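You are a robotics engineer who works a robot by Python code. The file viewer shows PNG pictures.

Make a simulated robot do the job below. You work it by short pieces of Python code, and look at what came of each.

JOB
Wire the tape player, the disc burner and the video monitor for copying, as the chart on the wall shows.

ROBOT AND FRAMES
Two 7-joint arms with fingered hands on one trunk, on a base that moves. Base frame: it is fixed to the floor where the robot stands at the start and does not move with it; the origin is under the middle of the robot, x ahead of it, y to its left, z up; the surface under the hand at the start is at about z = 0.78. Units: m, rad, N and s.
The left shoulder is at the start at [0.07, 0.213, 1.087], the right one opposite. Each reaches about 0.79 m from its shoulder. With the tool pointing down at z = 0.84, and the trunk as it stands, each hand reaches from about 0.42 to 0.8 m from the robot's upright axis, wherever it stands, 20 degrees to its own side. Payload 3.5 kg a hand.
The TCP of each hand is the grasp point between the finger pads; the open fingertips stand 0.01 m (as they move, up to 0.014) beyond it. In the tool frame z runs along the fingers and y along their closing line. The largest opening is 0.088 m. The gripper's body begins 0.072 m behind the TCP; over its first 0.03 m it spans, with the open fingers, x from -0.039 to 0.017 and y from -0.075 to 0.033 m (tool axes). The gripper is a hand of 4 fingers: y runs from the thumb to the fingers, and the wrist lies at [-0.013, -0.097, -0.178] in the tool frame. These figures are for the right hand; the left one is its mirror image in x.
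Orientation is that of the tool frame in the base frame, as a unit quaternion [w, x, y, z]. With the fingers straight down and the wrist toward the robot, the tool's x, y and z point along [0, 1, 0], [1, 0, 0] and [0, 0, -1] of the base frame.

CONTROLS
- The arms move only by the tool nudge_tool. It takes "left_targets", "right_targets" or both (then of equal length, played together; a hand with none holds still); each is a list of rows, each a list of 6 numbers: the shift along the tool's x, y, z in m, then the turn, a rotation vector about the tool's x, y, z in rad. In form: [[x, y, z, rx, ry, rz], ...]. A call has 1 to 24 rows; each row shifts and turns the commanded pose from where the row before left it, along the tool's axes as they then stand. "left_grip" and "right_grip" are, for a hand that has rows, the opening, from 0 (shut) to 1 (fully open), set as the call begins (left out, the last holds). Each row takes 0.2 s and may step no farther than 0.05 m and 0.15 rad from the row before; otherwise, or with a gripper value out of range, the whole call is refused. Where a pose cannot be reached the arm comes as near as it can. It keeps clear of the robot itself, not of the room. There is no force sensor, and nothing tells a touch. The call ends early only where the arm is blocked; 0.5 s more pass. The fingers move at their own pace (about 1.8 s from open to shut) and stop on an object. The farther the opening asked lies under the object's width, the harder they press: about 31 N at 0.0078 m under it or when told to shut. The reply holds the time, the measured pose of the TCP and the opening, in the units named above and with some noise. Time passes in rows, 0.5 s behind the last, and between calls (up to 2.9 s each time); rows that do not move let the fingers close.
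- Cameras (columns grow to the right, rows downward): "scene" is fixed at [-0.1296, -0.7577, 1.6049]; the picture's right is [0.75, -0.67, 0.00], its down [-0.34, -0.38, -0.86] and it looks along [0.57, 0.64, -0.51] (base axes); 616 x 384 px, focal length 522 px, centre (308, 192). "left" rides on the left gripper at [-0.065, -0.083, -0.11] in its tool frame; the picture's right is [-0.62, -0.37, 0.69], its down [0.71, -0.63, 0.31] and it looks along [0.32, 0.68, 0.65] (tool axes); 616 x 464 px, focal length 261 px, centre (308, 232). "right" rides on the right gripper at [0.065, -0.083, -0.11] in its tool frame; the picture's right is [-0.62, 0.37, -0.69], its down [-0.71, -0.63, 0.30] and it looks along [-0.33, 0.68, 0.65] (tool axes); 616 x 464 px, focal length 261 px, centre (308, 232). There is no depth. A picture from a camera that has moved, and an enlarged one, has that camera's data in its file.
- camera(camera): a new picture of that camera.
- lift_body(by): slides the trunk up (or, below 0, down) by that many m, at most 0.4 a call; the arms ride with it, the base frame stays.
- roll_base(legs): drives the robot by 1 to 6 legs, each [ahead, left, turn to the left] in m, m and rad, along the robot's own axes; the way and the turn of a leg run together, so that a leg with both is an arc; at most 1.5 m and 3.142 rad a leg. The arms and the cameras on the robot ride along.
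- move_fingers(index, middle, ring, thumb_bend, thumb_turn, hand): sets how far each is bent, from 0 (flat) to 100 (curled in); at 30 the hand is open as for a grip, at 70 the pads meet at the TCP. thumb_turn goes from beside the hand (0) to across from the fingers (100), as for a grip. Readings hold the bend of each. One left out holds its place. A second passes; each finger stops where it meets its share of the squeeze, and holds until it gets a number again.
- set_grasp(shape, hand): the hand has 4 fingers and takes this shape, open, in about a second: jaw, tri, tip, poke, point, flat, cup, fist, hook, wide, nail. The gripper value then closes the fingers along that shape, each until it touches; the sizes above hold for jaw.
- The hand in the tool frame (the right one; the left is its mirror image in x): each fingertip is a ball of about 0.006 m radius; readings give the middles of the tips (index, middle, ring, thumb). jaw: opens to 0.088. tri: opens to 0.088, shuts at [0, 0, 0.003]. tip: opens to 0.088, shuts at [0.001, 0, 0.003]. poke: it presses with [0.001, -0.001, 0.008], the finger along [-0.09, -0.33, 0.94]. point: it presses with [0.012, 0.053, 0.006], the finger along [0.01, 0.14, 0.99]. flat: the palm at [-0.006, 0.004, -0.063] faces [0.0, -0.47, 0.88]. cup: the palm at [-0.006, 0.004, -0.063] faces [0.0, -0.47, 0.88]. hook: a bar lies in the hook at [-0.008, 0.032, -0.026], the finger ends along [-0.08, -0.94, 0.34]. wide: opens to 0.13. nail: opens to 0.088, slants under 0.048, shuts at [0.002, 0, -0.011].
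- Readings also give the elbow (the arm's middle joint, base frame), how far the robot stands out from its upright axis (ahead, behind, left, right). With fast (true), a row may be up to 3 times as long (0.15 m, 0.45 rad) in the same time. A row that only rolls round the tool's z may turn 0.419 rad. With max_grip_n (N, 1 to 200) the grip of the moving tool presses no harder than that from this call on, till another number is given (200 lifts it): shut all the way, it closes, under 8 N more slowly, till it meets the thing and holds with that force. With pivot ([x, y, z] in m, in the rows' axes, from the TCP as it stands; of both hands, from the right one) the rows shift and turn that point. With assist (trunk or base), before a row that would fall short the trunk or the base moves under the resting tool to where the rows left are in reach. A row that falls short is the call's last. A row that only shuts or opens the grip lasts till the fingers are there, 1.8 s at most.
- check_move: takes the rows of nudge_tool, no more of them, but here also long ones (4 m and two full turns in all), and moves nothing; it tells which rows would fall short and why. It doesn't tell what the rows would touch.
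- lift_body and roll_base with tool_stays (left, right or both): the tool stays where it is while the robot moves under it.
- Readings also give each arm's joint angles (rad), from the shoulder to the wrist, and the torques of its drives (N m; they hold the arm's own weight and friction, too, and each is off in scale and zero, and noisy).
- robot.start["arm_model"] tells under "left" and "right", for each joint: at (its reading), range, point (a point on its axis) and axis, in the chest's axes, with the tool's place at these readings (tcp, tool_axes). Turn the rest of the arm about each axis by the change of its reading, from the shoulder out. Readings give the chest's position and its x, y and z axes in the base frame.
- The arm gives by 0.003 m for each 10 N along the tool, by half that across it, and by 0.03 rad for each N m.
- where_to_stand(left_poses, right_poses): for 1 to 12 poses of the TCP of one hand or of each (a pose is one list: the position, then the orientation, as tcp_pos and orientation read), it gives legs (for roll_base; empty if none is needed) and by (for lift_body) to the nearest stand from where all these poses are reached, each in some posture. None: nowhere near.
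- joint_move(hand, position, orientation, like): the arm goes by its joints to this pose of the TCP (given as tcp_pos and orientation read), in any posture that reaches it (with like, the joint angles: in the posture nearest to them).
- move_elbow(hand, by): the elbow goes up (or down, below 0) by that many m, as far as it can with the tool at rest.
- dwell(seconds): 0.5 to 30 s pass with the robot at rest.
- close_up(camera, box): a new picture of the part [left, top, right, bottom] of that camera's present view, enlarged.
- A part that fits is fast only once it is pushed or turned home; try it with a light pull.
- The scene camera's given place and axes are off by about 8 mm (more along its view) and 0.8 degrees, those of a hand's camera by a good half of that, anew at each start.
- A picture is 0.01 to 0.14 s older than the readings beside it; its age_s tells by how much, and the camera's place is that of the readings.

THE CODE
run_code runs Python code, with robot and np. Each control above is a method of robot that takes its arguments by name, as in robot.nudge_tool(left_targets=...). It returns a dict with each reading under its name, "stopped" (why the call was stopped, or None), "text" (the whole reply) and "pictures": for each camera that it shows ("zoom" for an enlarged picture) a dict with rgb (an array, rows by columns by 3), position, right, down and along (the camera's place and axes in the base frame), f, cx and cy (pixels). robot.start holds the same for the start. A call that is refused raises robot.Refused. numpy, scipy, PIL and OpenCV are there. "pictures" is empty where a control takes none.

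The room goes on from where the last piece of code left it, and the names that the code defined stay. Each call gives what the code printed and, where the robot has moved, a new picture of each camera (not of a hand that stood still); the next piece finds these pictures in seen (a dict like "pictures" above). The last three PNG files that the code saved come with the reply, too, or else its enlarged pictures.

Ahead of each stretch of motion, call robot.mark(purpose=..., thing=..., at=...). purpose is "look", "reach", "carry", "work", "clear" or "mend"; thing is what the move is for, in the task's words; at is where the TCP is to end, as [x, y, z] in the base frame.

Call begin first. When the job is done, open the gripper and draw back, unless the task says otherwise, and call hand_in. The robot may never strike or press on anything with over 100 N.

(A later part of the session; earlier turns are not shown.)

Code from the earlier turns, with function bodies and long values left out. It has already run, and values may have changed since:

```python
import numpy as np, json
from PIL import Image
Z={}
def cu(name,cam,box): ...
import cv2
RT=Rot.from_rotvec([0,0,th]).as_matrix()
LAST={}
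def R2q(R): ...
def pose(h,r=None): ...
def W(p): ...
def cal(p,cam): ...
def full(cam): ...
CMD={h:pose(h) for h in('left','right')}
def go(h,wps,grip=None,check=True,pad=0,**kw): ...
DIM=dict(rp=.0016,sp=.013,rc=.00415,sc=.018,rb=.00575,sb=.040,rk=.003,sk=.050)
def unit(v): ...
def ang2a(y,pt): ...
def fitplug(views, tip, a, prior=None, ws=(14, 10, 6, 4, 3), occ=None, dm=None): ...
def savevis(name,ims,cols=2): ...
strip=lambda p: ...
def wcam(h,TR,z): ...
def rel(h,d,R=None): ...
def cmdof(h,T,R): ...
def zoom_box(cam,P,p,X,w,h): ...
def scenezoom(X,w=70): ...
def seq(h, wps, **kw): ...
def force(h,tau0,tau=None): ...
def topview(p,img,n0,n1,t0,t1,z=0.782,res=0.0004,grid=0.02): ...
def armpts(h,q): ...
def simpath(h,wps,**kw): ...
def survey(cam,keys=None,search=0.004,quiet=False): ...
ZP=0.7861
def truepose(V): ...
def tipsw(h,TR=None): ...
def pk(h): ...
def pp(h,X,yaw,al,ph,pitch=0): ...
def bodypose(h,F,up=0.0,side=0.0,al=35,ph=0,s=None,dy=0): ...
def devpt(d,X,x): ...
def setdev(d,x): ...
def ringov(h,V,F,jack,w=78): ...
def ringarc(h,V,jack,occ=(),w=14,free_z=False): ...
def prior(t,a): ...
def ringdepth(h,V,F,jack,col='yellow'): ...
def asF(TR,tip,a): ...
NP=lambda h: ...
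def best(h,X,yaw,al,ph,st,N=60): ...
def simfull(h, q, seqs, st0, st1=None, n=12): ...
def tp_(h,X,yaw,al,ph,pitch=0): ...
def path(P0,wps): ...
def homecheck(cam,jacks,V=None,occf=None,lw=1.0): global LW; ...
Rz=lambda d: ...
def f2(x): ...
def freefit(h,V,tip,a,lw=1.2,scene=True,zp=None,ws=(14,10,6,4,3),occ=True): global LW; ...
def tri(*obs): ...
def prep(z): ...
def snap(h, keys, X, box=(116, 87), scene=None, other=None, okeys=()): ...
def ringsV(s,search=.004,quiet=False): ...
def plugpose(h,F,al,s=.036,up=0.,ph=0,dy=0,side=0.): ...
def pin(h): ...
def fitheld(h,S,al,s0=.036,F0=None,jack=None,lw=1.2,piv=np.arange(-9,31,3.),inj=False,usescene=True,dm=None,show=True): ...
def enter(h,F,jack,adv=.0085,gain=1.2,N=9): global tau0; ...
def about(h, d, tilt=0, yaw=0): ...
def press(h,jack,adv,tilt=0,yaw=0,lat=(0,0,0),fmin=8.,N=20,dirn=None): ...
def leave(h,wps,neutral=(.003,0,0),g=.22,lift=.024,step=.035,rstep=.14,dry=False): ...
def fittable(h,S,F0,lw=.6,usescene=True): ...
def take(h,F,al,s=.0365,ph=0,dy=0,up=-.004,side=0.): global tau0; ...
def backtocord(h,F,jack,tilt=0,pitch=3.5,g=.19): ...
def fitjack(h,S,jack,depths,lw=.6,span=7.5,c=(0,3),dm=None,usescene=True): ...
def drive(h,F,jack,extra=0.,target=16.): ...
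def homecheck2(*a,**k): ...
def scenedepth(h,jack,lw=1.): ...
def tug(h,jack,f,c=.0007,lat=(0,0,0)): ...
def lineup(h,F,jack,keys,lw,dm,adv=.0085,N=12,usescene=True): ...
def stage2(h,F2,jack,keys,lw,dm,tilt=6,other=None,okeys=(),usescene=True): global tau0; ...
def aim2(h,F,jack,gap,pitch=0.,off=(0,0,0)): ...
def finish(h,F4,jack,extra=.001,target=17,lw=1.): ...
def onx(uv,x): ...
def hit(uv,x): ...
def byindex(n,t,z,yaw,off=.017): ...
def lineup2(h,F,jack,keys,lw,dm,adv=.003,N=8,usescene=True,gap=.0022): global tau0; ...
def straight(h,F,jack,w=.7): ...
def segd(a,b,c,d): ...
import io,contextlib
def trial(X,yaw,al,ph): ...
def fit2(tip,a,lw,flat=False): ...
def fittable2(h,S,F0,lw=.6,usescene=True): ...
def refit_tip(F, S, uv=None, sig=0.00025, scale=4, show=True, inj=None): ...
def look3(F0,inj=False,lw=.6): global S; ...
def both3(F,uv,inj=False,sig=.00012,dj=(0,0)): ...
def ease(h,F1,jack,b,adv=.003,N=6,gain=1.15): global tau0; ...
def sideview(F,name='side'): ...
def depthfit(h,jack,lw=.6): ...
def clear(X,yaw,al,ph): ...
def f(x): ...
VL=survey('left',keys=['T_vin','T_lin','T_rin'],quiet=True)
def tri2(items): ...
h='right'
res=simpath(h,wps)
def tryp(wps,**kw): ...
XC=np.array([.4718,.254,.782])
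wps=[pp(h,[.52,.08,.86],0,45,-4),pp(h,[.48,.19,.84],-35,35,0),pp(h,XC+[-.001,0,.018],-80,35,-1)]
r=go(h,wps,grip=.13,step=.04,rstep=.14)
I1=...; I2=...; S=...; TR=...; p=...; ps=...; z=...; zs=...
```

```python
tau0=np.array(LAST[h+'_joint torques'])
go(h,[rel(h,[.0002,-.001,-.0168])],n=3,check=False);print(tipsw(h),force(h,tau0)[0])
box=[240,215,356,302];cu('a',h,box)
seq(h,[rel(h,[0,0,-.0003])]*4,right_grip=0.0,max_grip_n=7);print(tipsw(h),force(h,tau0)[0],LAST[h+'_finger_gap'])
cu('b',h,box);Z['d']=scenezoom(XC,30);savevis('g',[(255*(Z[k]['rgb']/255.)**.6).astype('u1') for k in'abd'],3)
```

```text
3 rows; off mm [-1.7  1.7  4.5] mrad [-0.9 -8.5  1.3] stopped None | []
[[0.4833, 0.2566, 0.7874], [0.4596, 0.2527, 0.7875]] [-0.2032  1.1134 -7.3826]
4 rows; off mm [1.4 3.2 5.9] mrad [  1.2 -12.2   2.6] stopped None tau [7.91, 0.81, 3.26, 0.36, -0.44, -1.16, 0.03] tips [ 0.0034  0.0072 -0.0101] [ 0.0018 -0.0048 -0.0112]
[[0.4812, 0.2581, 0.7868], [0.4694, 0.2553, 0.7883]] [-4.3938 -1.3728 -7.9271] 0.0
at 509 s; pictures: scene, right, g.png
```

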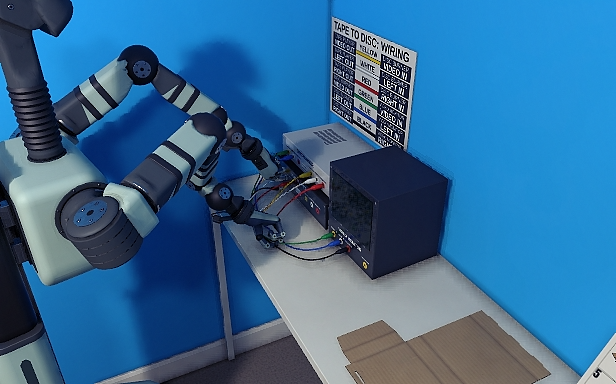

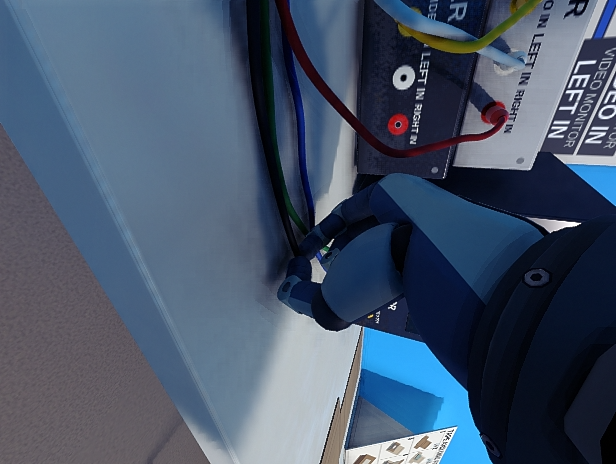

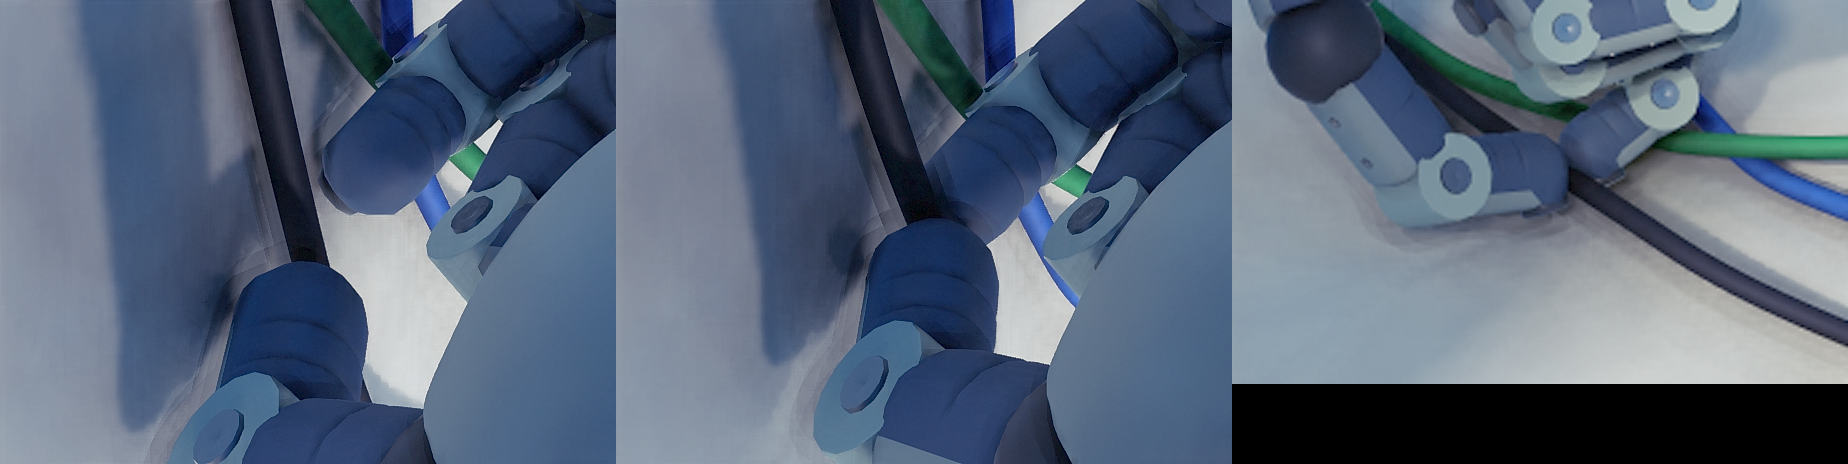

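```python
wps=[rel(h,[0,0,.012]),pp(h,[.446,.215,.798],-72,35,-1),pp(h,[.442,.135,.80],-38,36,-1)]
robot.mark(purpose='mend',thing='black cable, pull the dropped plug clear by its cord',at=W(pp(h,[.49,.01,.79],0,38,-1)[0]))
r=go(h,wps,step=.022,rstep=.12,max_grip_n=7)
cu('b',h,[240,215,356,302])
zS=scenezoom(np.array([.50,.32,.80]),190)
Image.fromarray(cv2.resize((255*(zS['rgb']/255.)**.65).astype('u1'),None,fx=2,fy=2,interpolation=cv2.INTER_CUBIC)).save('z1.png');savevis('g',[(255*(Z['b']['rgb']/255.)**.6).astype('u1'),(255*(full('left')['rgb']/255.)**.6).astype('u1')])
```

```text
9 rows; off mm [-1.5  1.1  0.9] mrad [-3.5 -5.2  1.4] stopped None | []
at 511 s; pictures: scene, right, z1.png, g.png
```

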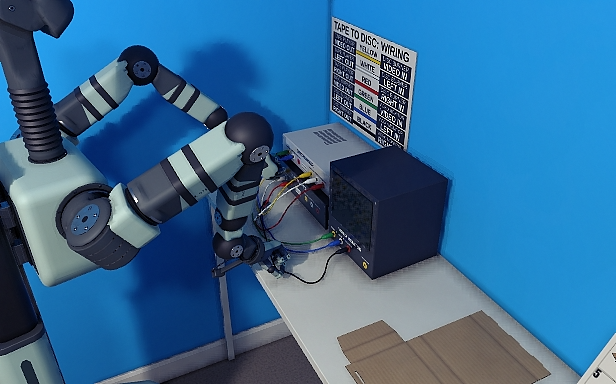

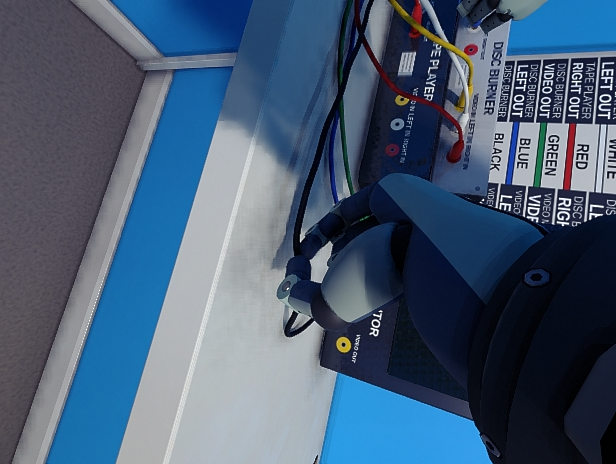

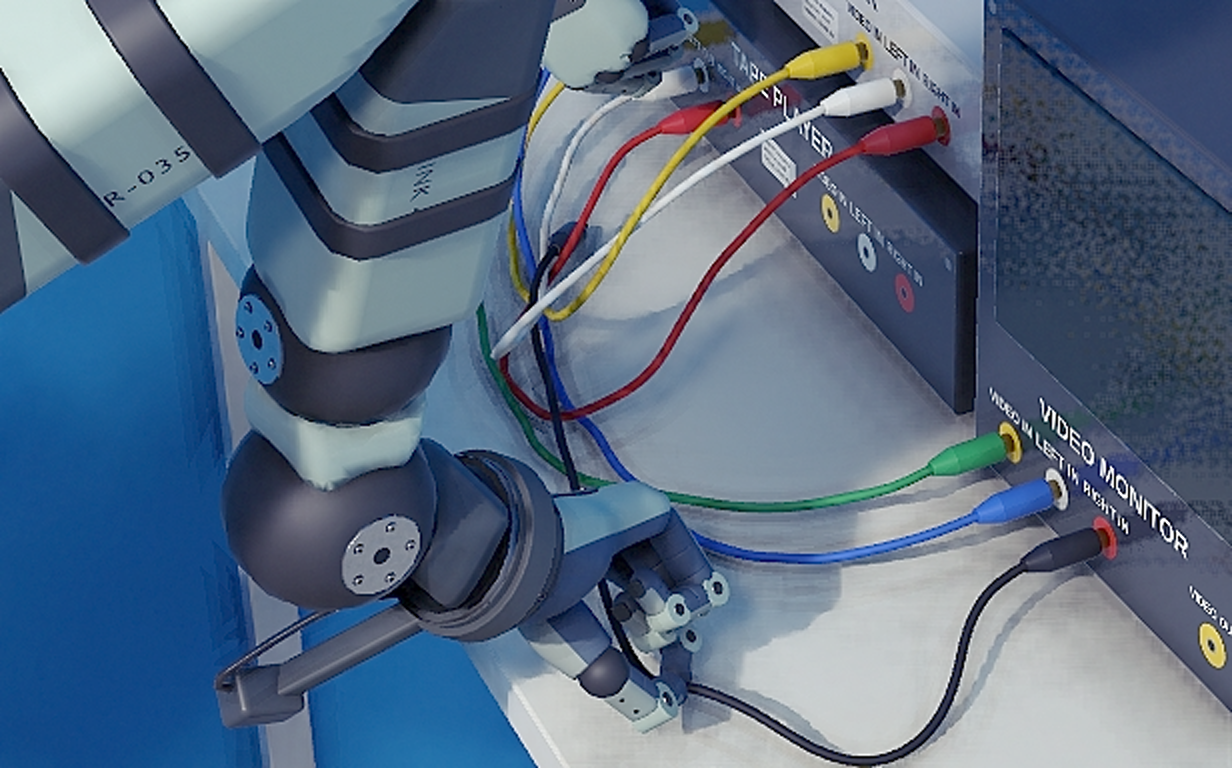

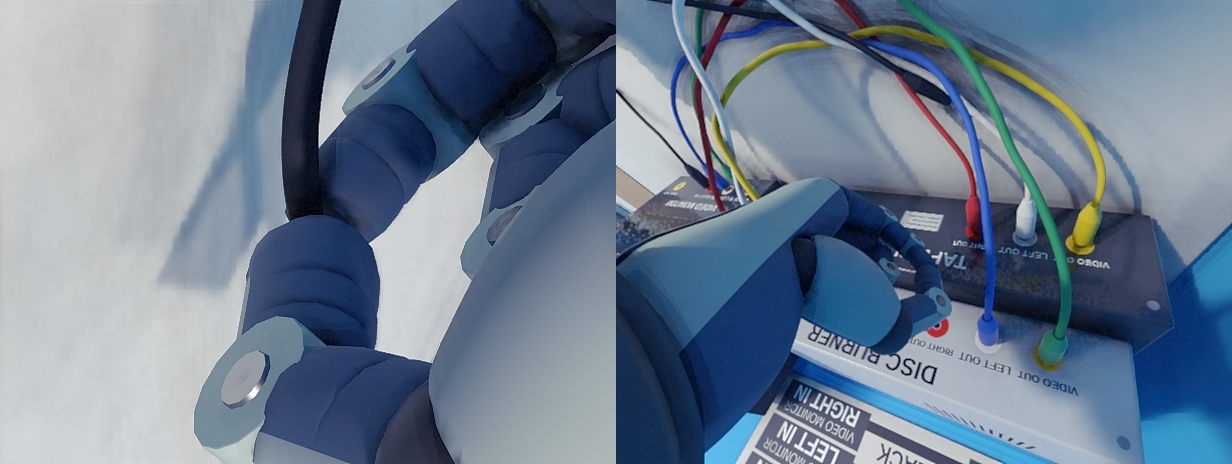

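```python
ps=cal(zS,'scene')
pts=[((1022,568),.808),((985,595),.805),((965,640),.798),((950,700),.789),((915,748),.783),((860,762),.782),((800,745),.784),((745,708),.790),((690,687),.797)]
def onzz(p,uv,z):
    d=unit(p['along']+(uv[0]-p['cx'])/p['f']*p['right']+(uv[1]-p['cy'])/p['f']*p['down']);return p['position']+d*(z-p['position'][2])/d[2]
Pm=np.array([onzz(ps,np.array(uv)/2,z) for uv,z in pts]);print(np.round(Pm,3),np.linalg.norm(np.diff(Pm,axis=0),axis=1).sum())
PL=full('left');TRL=truepose(dict(VL,P=strip(PL),pose=pose('left')));pL=wcam('left',TRL,PL)
print('plug rear',tri2([(ps,np.array([552,250])/2),(pL,np.array([897-616,71]))]),'front',tri2([(ps,np.array([578,232])/2),(pL,np.array([945-616,100]))]))
Image.fromarray(topview(ps,zS['rgb'],.38,.62,.04,.52,z=.782,res=.0004)).save('top.png')
```

```text
[[0.587 0.129 0.808]
 [0.569 0.124 0.805]
 [0.553 0.111 0.798]
 [0.537 0.092 0.789]
 [0.516 0.08  0.783]
 [0.495 0.083 0.782]
 [0.478 0.1   0.784]
 [0.466 0.121 0.79 ]
 [0.449 0.134 0.797]] 0.1843691207844274
plug rear [0.5148 0.4339 0.7994] front [0.5367 0.457  0.7898]
at 511 s; pictures: top.png
```

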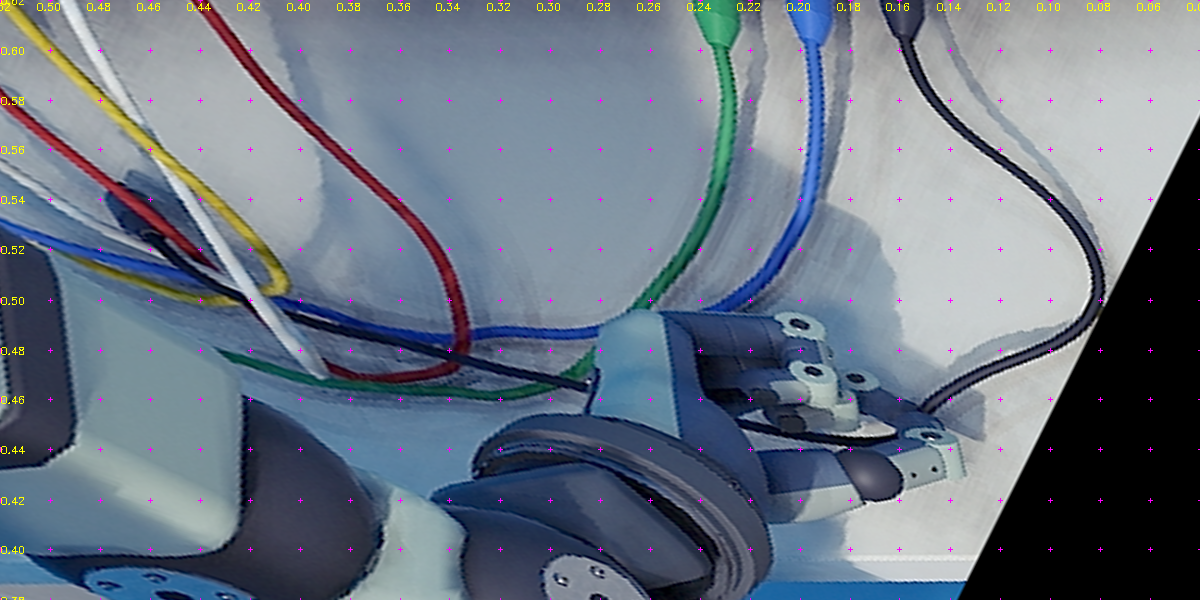

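```python
wps=[pp(h,[.441,.08,.799],-20,38,-1),pp(h,[.457,.035,.796],-3,40,-2),pp(h,[.487,.0,.791],8,42,-2)]
r=go(h,wps,step=.024,rstep=.12,max_grip_n=7)
zS=scenezoom(np.array([.50,.25,.80]),200)
Image.fromarray(cv2.resize((255*(zS['rgb']/255.)**.65).astype('u1'),None,fx=2,fy=2,interpolation=cv2.INTER_CUBIC)).save('z1.png');savevis('g',[(255*(full(c)['rgb']/255.)**.6).astype('u1') for c in('right','left')])
Image.fromarray(topview(cal(zS,'scene'),zS['rgb'],.38,.62,-.02,.48,z=.783,res=.0004)).save('top.png')
```

```text
9 rows; off mm [ 1.  -1.   0.2] mrad [-4.6 -8.3 -1. ] stopped None | []
at 513 s; pictures: scene, right, z1.png, g.png, top.png
```

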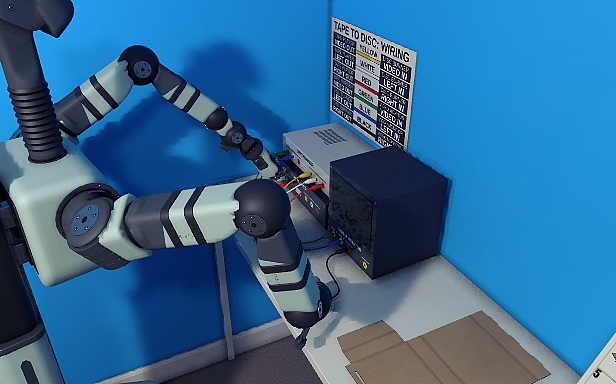

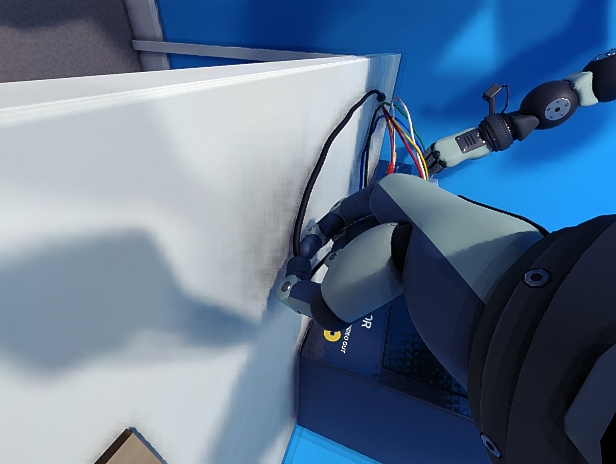

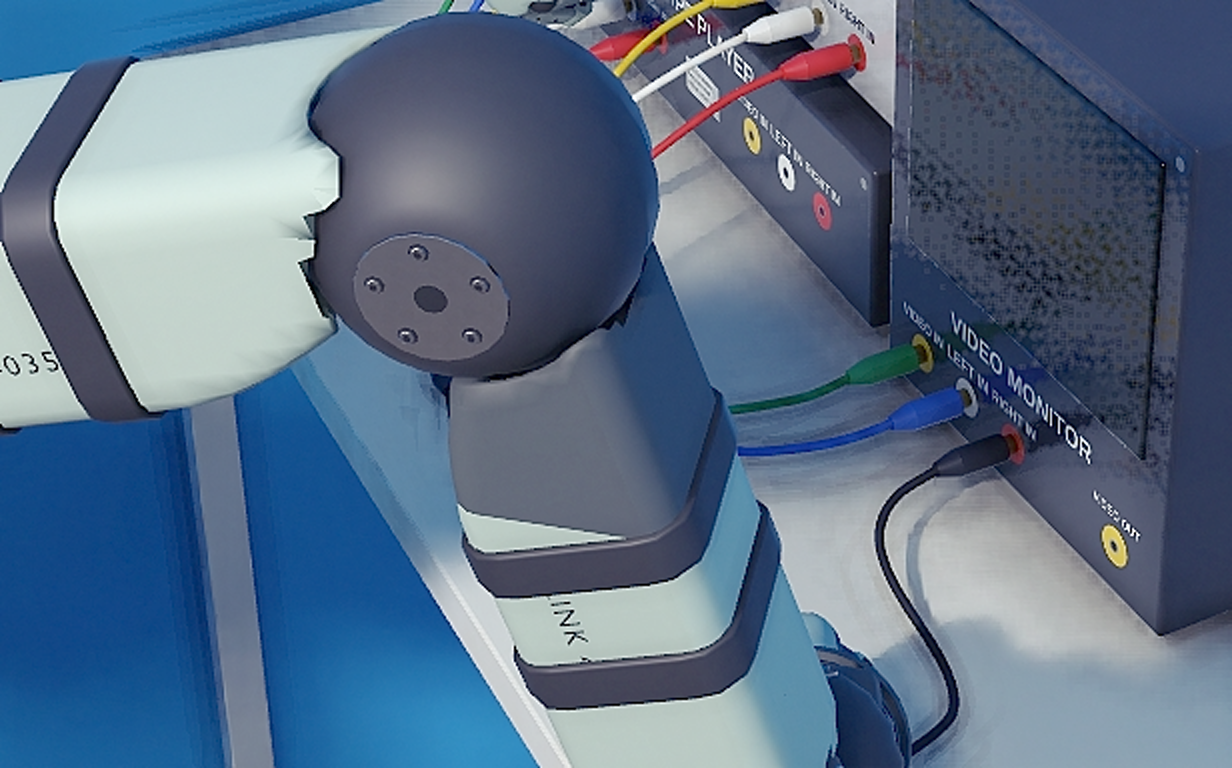

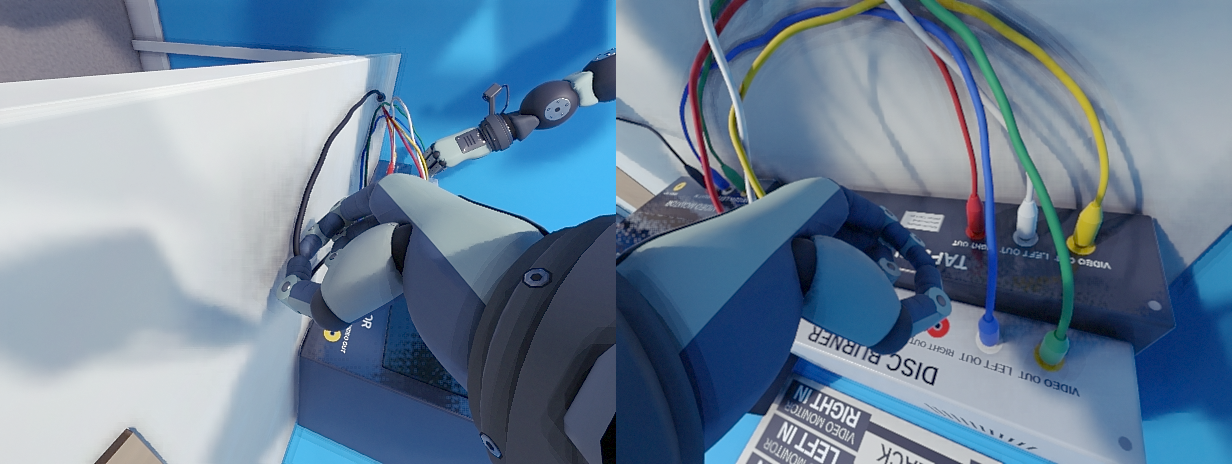

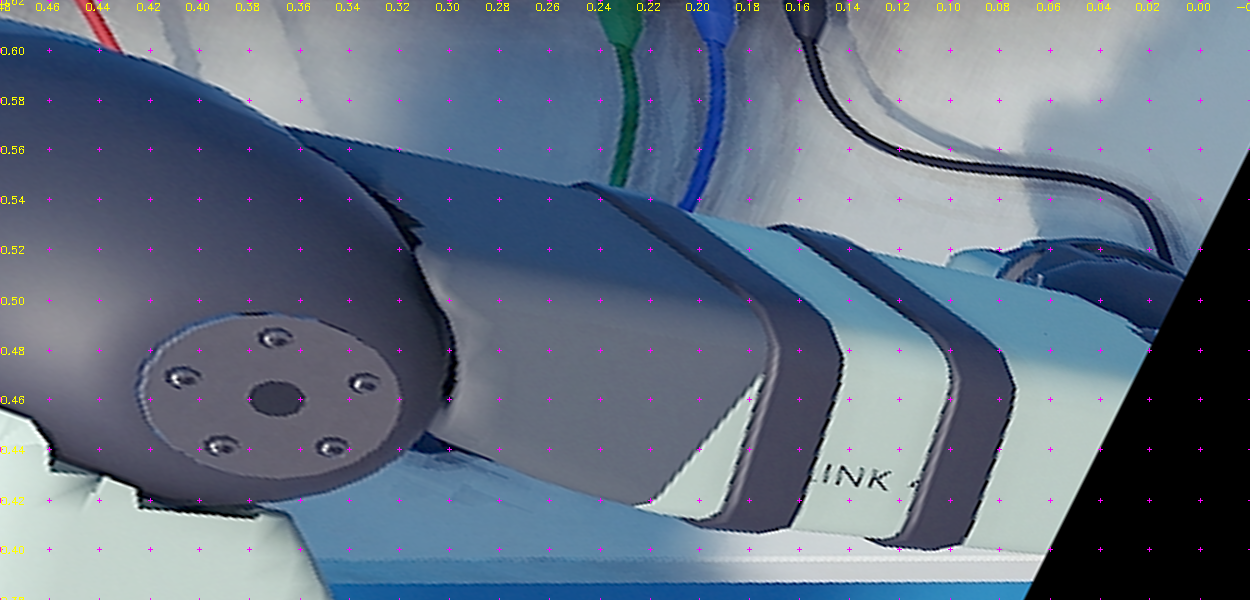

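```python
PR=full('right');TO=truepose(survey('right',keys=['M_vout'],quiet=True));zo=zoom_box('right',PR,wcam('right',TO,PR),np.array([.455,.28,.79]),103,78);po=wcam('right',TO,zo)
Image.fromarray(cv2.resize((255*(zo['rgb']/255.)**.55).astype('u1'),None,fx=2,fy=2,interpolation=cv2.INTER_CUBIC)).save('r.png')
Image.fromarray(topview(po,zo['rgb'],.39,.56,.12,.42,z=.784,res=.0003)).save('top.png')
```

```text
at 513 s; pictures: r.png, top.png
```

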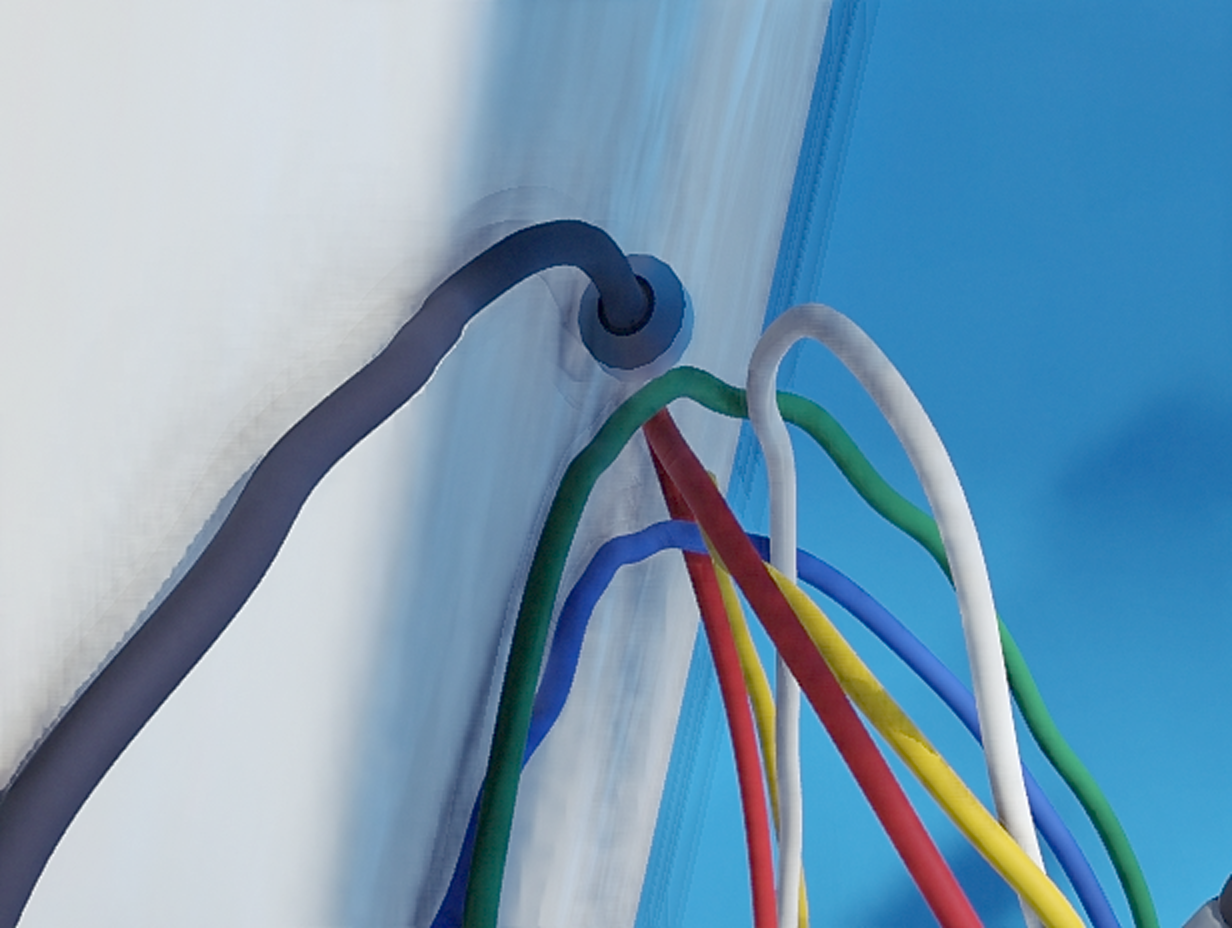

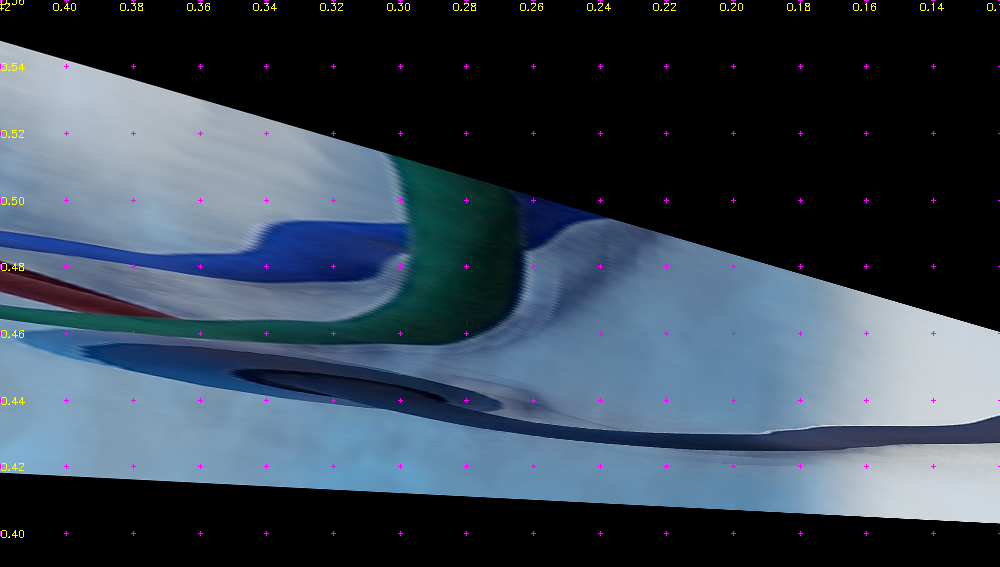

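```python
wps=[pp(h,[.513,-.017,.791],13,43,-2),pp(h,[.545,-.029,.790],22,45,-3)]
r=go(h,wps,step=.022,rstep=.12,max_grip_n=7)
PR=full('right');TO=truepose(survey('right',keys=['M_vout'],quiet=True));zo=zoom_box('right',PR,wcam('right',TO,PR),np.array([.455,.26,.79]),103,78);po=wcam('right',TO,zo)
zS=scenezoom(np.array([.48,.22,.79]),170)
savevis('g',[(255*(q['rgb']/255.)**.6).astype('u1') for q in(zo,zS)])
Image.fromarray(topview(cal(zS,'scene'),zS['rgb'],.38,.62,-.02,.42,z=.784,res=.0004)).save('top.png')
```

```text
4 rows; off mm [-0.   0.1 -1.9] mrad [-3.4 -6.5 -4.2] stopped None | []
right no rings
at 515 s; pictures: scene, right, g.png, top.png
```

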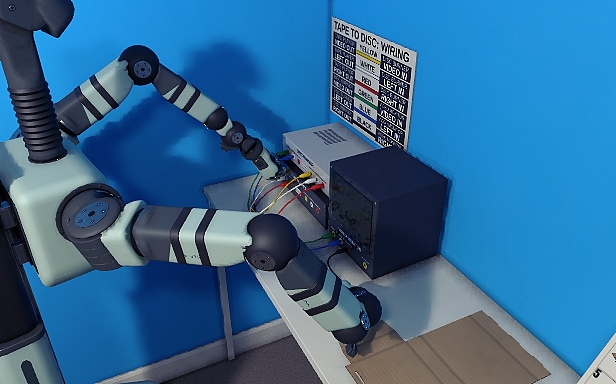

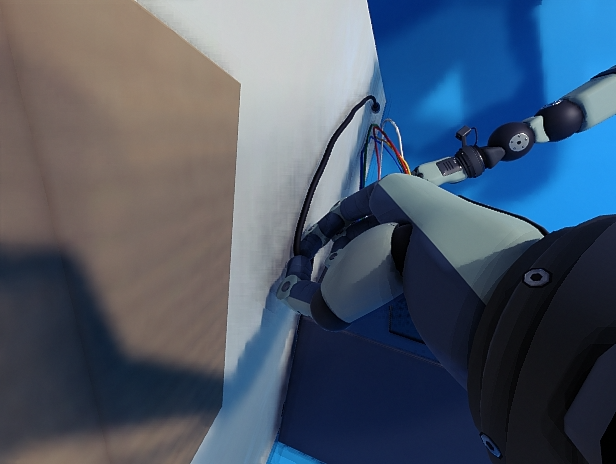

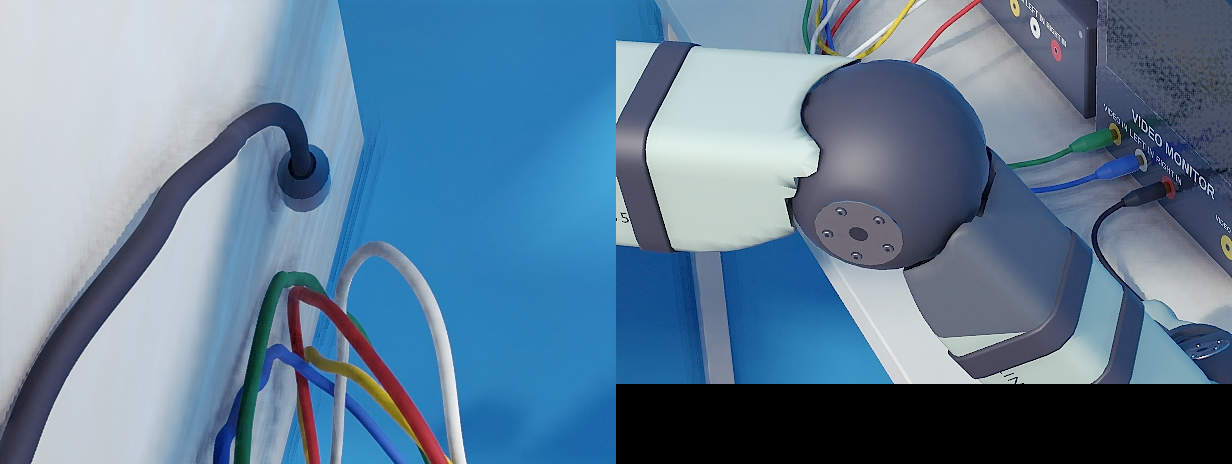

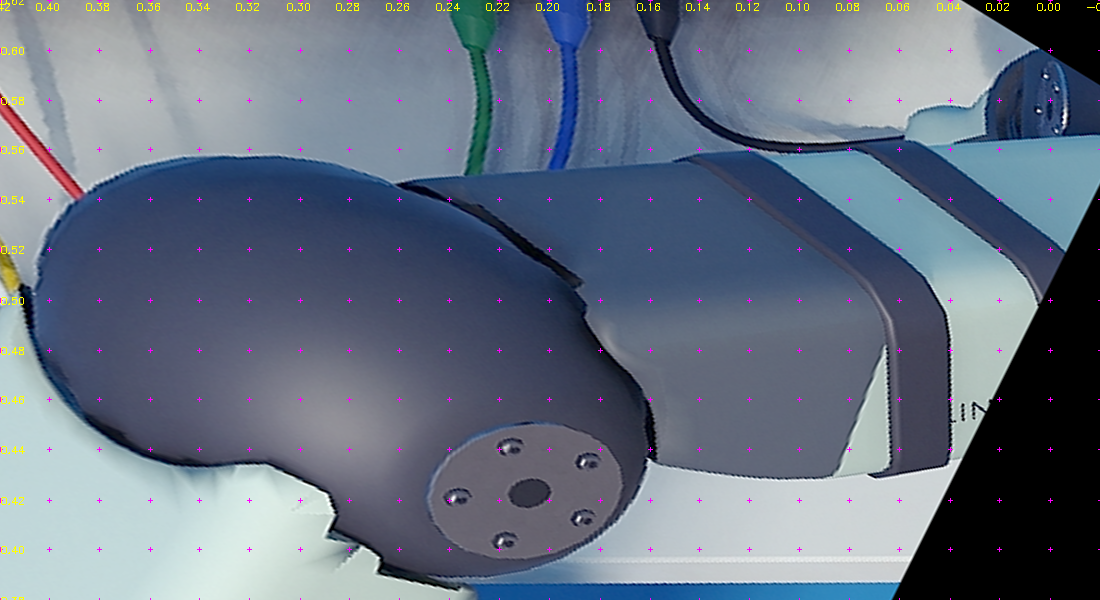

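```python
wps=[pp(h,[.51,-.04,.885],5,78,-15)]
robot.mark(purpose='clear',thing='black cable, its cord',at=W(wps[-1][0]))
r=leave(h,wps,neutral=(0,0,.0004),g=.21,lift=.02)
zS=scenezoom(np.array([.48,.22,.79]),200)
Image.fromarray(cv2.resize((255*(zS['rgb']/255.)**.65).astype('u1'),None,fx=2,fy=2,interpolation=cv2.INTER_CUBIC)).save('z1.png')
Image.fromarray(topview(cal(zS,'scene'),zS['rgb'],.38,.62,-.06,.46,z=.785,res=.00045)).save('top.png')
```

```text
9 rows [[-2.8  2.4 -1.4]
 [-2.9 -8.3  1.7]] None [2.224, 1.239, -0.291, 1.81, -1.236, -0.197, -2.843]
at 517 s; pictures: scene, right, z1.png, top.png
```

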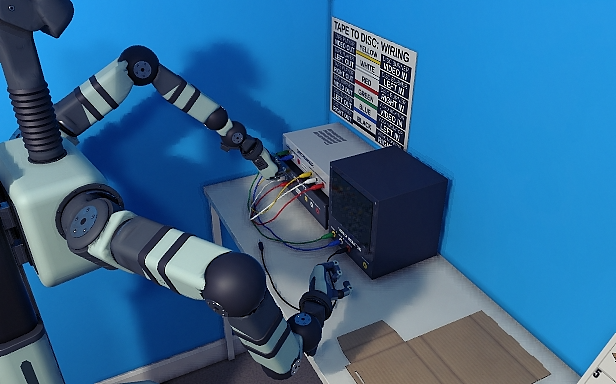

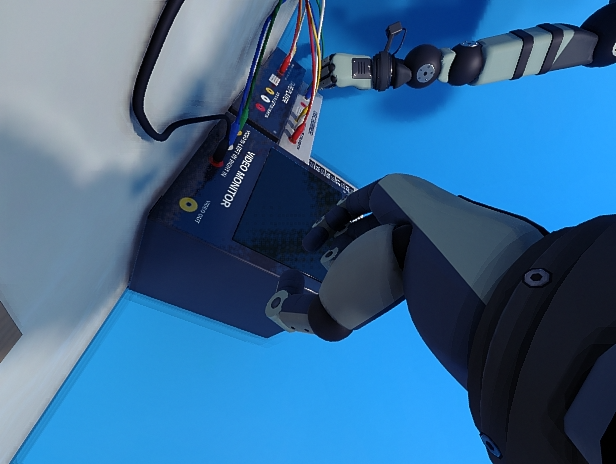

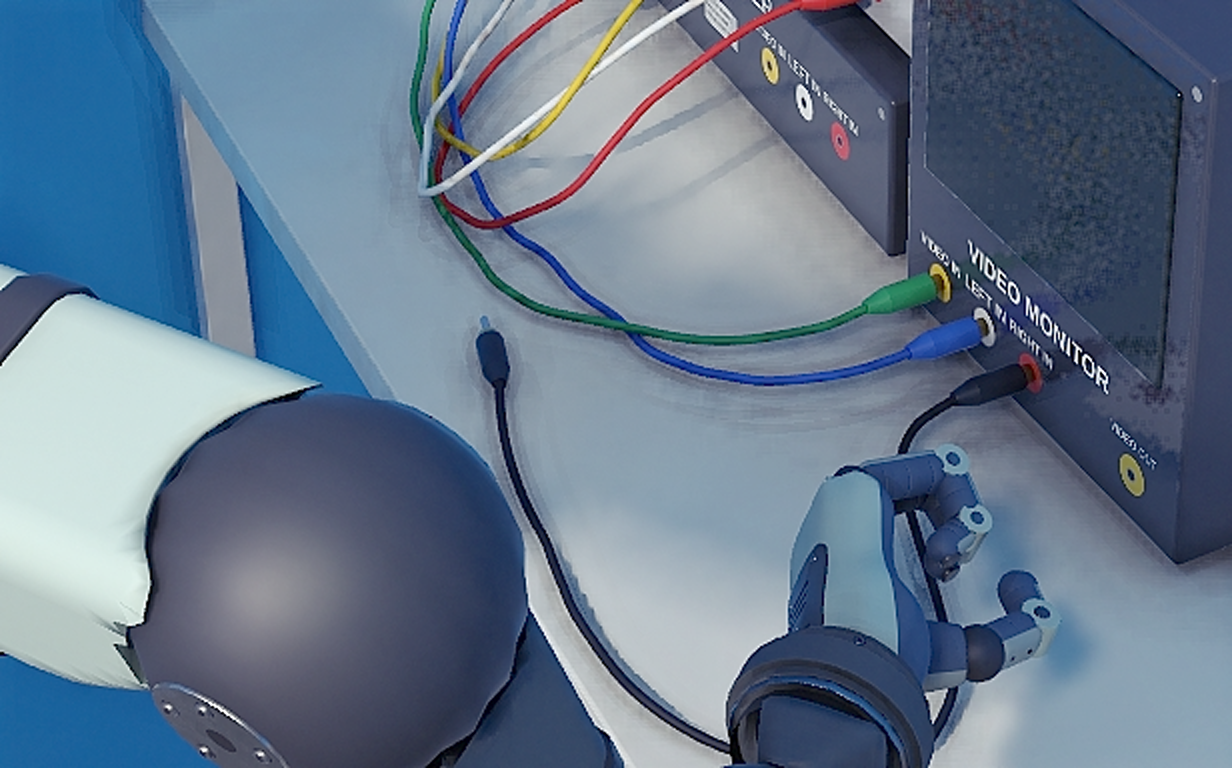

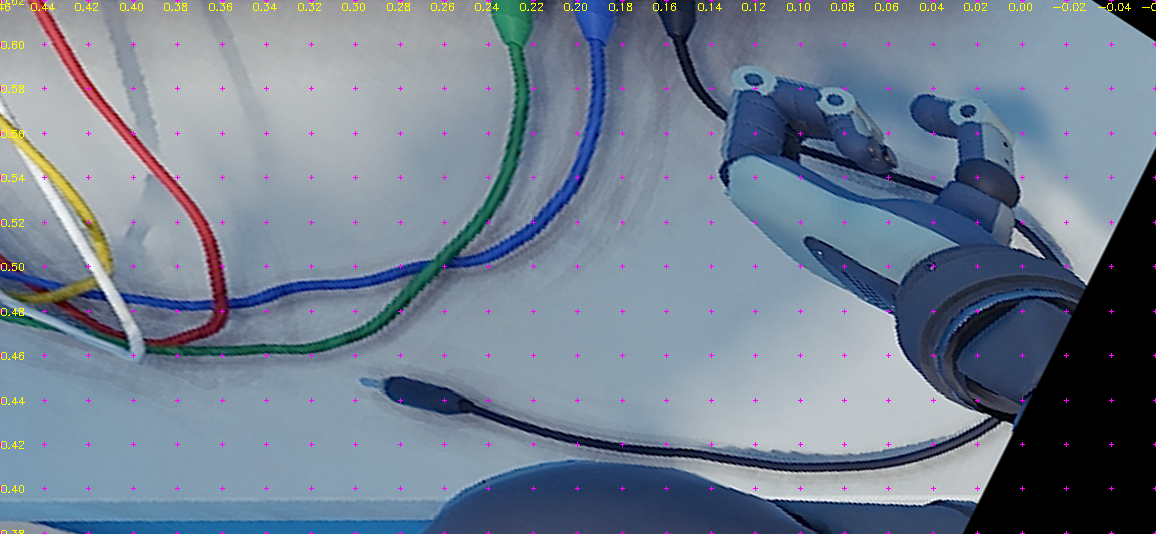

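```python
h='left'
zs=scenezoom(np.array([.442,.268,ZP]),50);zs['lw']=1.2;ps=cal(zs,'scene');F0=fitplug([(ps,zs)],np.array([.448,.296,ZP]),ang2a(np.radians(78),0),ws=(12,8,5,3),occ=[[]],dm=DIM,prior=lambda t,a:[(a[2]+.03)/.03,((t-.0186*a)[2]-ZP)/.0002])
print(F0['tip'],np.degrees([np.arctan2(F0['a'][1],F0['a'][0]),np.arcsin(F0['a'][2])]),F0['inl'])
T,R=bodypose(h,F0,up=.016,al=38,s=.0365,ph=-1)
wps=[pp(h,[.53,.455,.915],18,48,28),pp(h,[.455,.35,.885],58,40,8),cmdof(h,T,R)]
res=simpath(h,wps,step=.04,rstep=.14);print({k:np.round(v,3).tolist() for k,v in res[-1][0].items()})
robot.mark(purpose='mend',thing='black cable, free plug, pick it up again',at=W(T))
r=go(h,wps,grip=.21,step=.04,rstep=.14)
if r is not None:
    X=F0['tip']-.03*F0['a'];S=snap(h,['T_vin','T_lin','T_rin','B_rout'],X,scene=X);F=fittable2(h,S,F0,lw=1.2,usescene=False)
```

```text
[0.4484 0.2963 0.7857] [76.7259 -1.275 ] 0.7181818181818181
max t {'elb': np.float64(0.491), 'j5': np.float64(0.453), 'wr': np.float64(0.448), 'j7': np.float64(0.445), 'cam': np.float64(0.511), 'tcp': np.float64(0.469)} min cam z 0.843 err 0.0139 q end [ 1.7  -0.4   1.09  1.4   1.47  0.58 -0.35]
left hand would fall short: row 13, 14 (row 13: joint 2, 5 at its end (1 is at the shoulder); short by 0.005 m and 0.017 rad; another posture of the arm reaches the last pose; with assist the robot looks for a place from which the rows are in reach)
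{'elb': [0.271, 0.376, 1.109], 'j5': [0.314, 0.181, 1.008], 'wr': [0.328, 0.209, 0.943], 'j7': [0.367, 0.226, 0.908], 'cam': [0.337, 0.183, 0.843], 'tcp': [0.447, 0.276, 0.793]}
NOT MOVED: left hand would fall short: row 13, 14 (row 13: joint 2, 5 at its end (1 is at the shoulder); short by 0.005 m and 0.017 rad; another posture of the arm reaches the last pose; with assist the robot looks for a place from which the rows are in reach)
left fingertips at the last pose, as now bent (base frame): [[0.496, 0.138, 0.8], [0.483, 0.128, 0.834], [0.485, 0.135, 0.847], [0.487, 0.142, 0.802]]
at 517 s; pictures: scene, 2454_zoom.png
```

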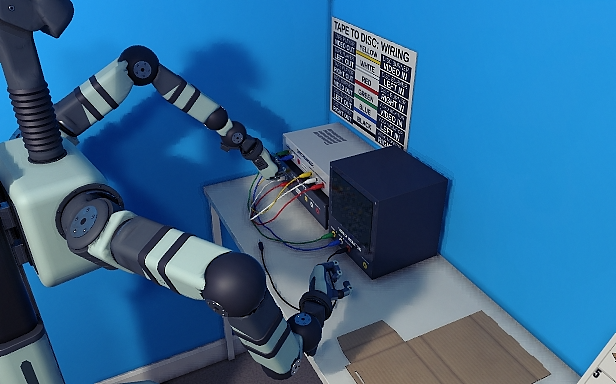

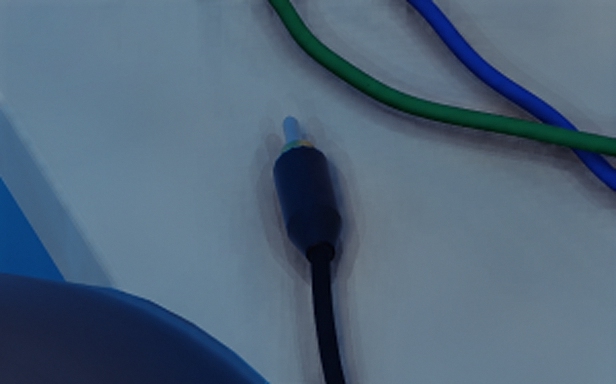

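```python
for al,dy in((38,-8),(38,-14),(34,0),(34,-6),(32,-4),(30,0),(28,0)):
    T,R=bodypose(h,F0,up=.016,al=al,s=.0365,ph=-1,dy=dy);T2,R2=bodypose(h,F0,up=-.004,al=al,s=.0365,ph=-1,dy=dy)
    print(al,dy,end=' ');res=tryp([pp(h,[.53,.455,.915],18,48,28),pp(h,[.455,.35,.885],52,36,8),cmdof(h,T,R),cmdof(h,T2,R2)],step=.04,rstep=.14)
print(robot.where_to_stand(left_poses=[[*W(bodypose(h,F0,up=0,al=38,s=.0365,ph=-1)[0]),*R2q(RT@bodypose(h,F0,up=0,al=38,s=.0365,ph=-1)[1])]])['text'][:400])
```

```text
38 -8 14 err 0.0 q end [ 1.67 -0.4   1.04  1.45  1.39  0.67 -0.41] max|q5|,|q6|,|q7| [1.4  0.67 2.18] elb [0.27 0.38 1.1 ] every row is in reach
38 -14 14 err 0.0 q end [ 1.77 -0.4   0.94  1.56  1.24  0.64 -0.43] max|q5|,|q6|,|q7| [1.24 0.64 2.18] elb [0.27 0.38 1.12] every row is in reach
34 0 15 err 0.0006 q end [ 1.62 -0.4   1.1   1.36  1.46  0.64 -0.34] max|q5|,|q6|,|q7| [1.47 0.64 2.18] elb [0.27 0.38 1.09] every row is in reach
34 -6 14 err 0.0 q end [ 1.73 -0.4   0.99  1.48  1.31  0.58 -0.34] max|q5|,|q6|,|q7| [1.31 0.58 2.18] elb [0.27 0.38 1.11] every row is in reach
32 -4 14 err 0.0 q end [ 1.75 -0.4   0.98  1.48  1.29  0.55 -0.31] max|q5|,|q6|,|q7| [1.29 0.55 2.18] elb [0.27 0.38 1.12] every row is in reach
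30 0 15 err 0.0 q end [ 1.73 -0.4   1.01  1.44  1.32  0.52 -0.26] max|q5|,|q6|,|q7| [1.32 0.52 2.18] elb [0.27 0.38 1.11] every row is in reach
28 0 15 err 0.0 q end [ 1.78 -0.4   0.97  1.48  1.25  0.48 -0.23] max|q5|,|q6|,|q7| [1.25 0.48 2.18] elb [0.27 0.38 1.13] every row is in reach
legs: []
by: 0.0
at 517 s; pictures: scene
```

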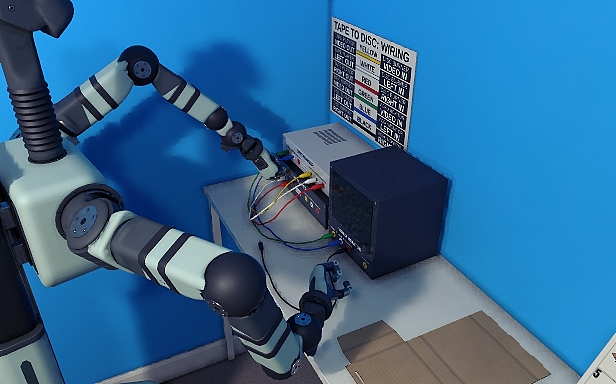

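```python
T,R=bodypose(h,F0,up=.016,al=35,s=.0365,ph=-1,dy=-5)
wps=[pp(h,[.53,.455,.915],18,48,28),pp(h,[.455,.35,.885],52,36,8),cmdof(h,T,R)]
robot.mark(purpose='mend',thing='black cable, free plug, pick it up again',at=W(T))
r=go(h,wps,grip=.21,step=.04,rstep=.14)
if r is not None:
    X=F0['tip']-.03*F0['a'];S=snap(h,['T_vin','T_lin','T_rin','B_rout'],X,scene=X);F=fittable2(h,S,F0,lw=1.2,usescene=False);print(LAST['left_joint angles'])
```

```text
14 rows; off mm [0.2 0.6 0.6] mrad [ 2.3 -6.5 -0.3] stopped None | []
left rings {'B_rout': ([0.3, 0.5], True)}
plug [0.451  0.2965 0.7843] yaw,pitch [74.3 -2.9] inl 0.9 true-cmd [1.  1.6 0.1]
[1.763, -0.412, 1.031, 1.491, 1.377, 0.562, -0.316]
at 521 s; pictures: scene, left, fit.png
```

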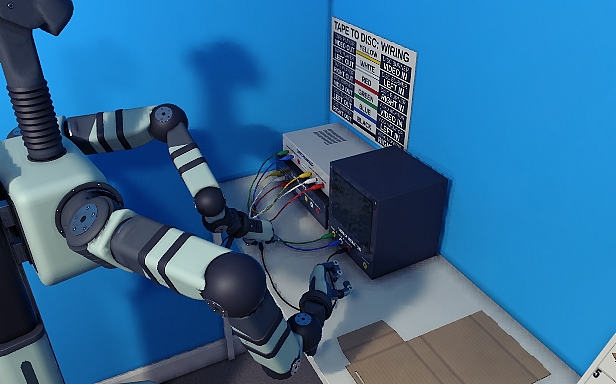

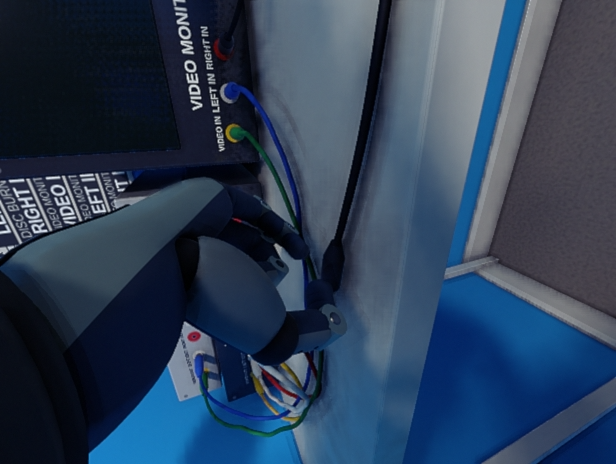

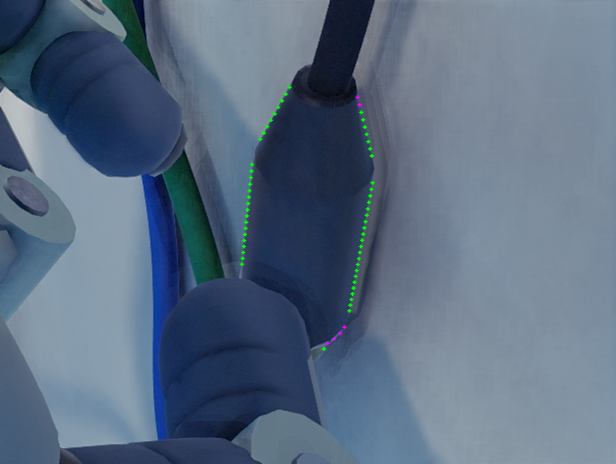

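```python
FK4=F;take(h,F,35,ph=-1,up=-.0035,s=.0365,dy=-2.5,side=-.0008)
```

```text
descend [ -0.4  -0.7 -18.3]
3 rows; off mm [1.2 2.8 3.6] mrad [ 3.8 -8.1  5. ] stopped None | []
[[0.4558, 0.2581, 0.786], [0.4267, 0.2674, 0.7873]] [-2.3948 -0.8322 -5.7181]
5 rows; off mm [3.2 0.5 4.7] mrad [ -0.8 -15.2   4.2] stopped None tau [6.03, 0.65, 2.03, 1.34, -0.3, -1.94, -0.01] tips [-0.003   0.0093 -0.0101] [-0.002  -0.0149 -0.012 ]
[[0.4521, 0.2573, 0.7856], [0.4289, 0.2645, 0.7871]] [-6.5415  1.9438 -9.7692] 0.0116
at 524 s; pictures: scene, left, g.png
```

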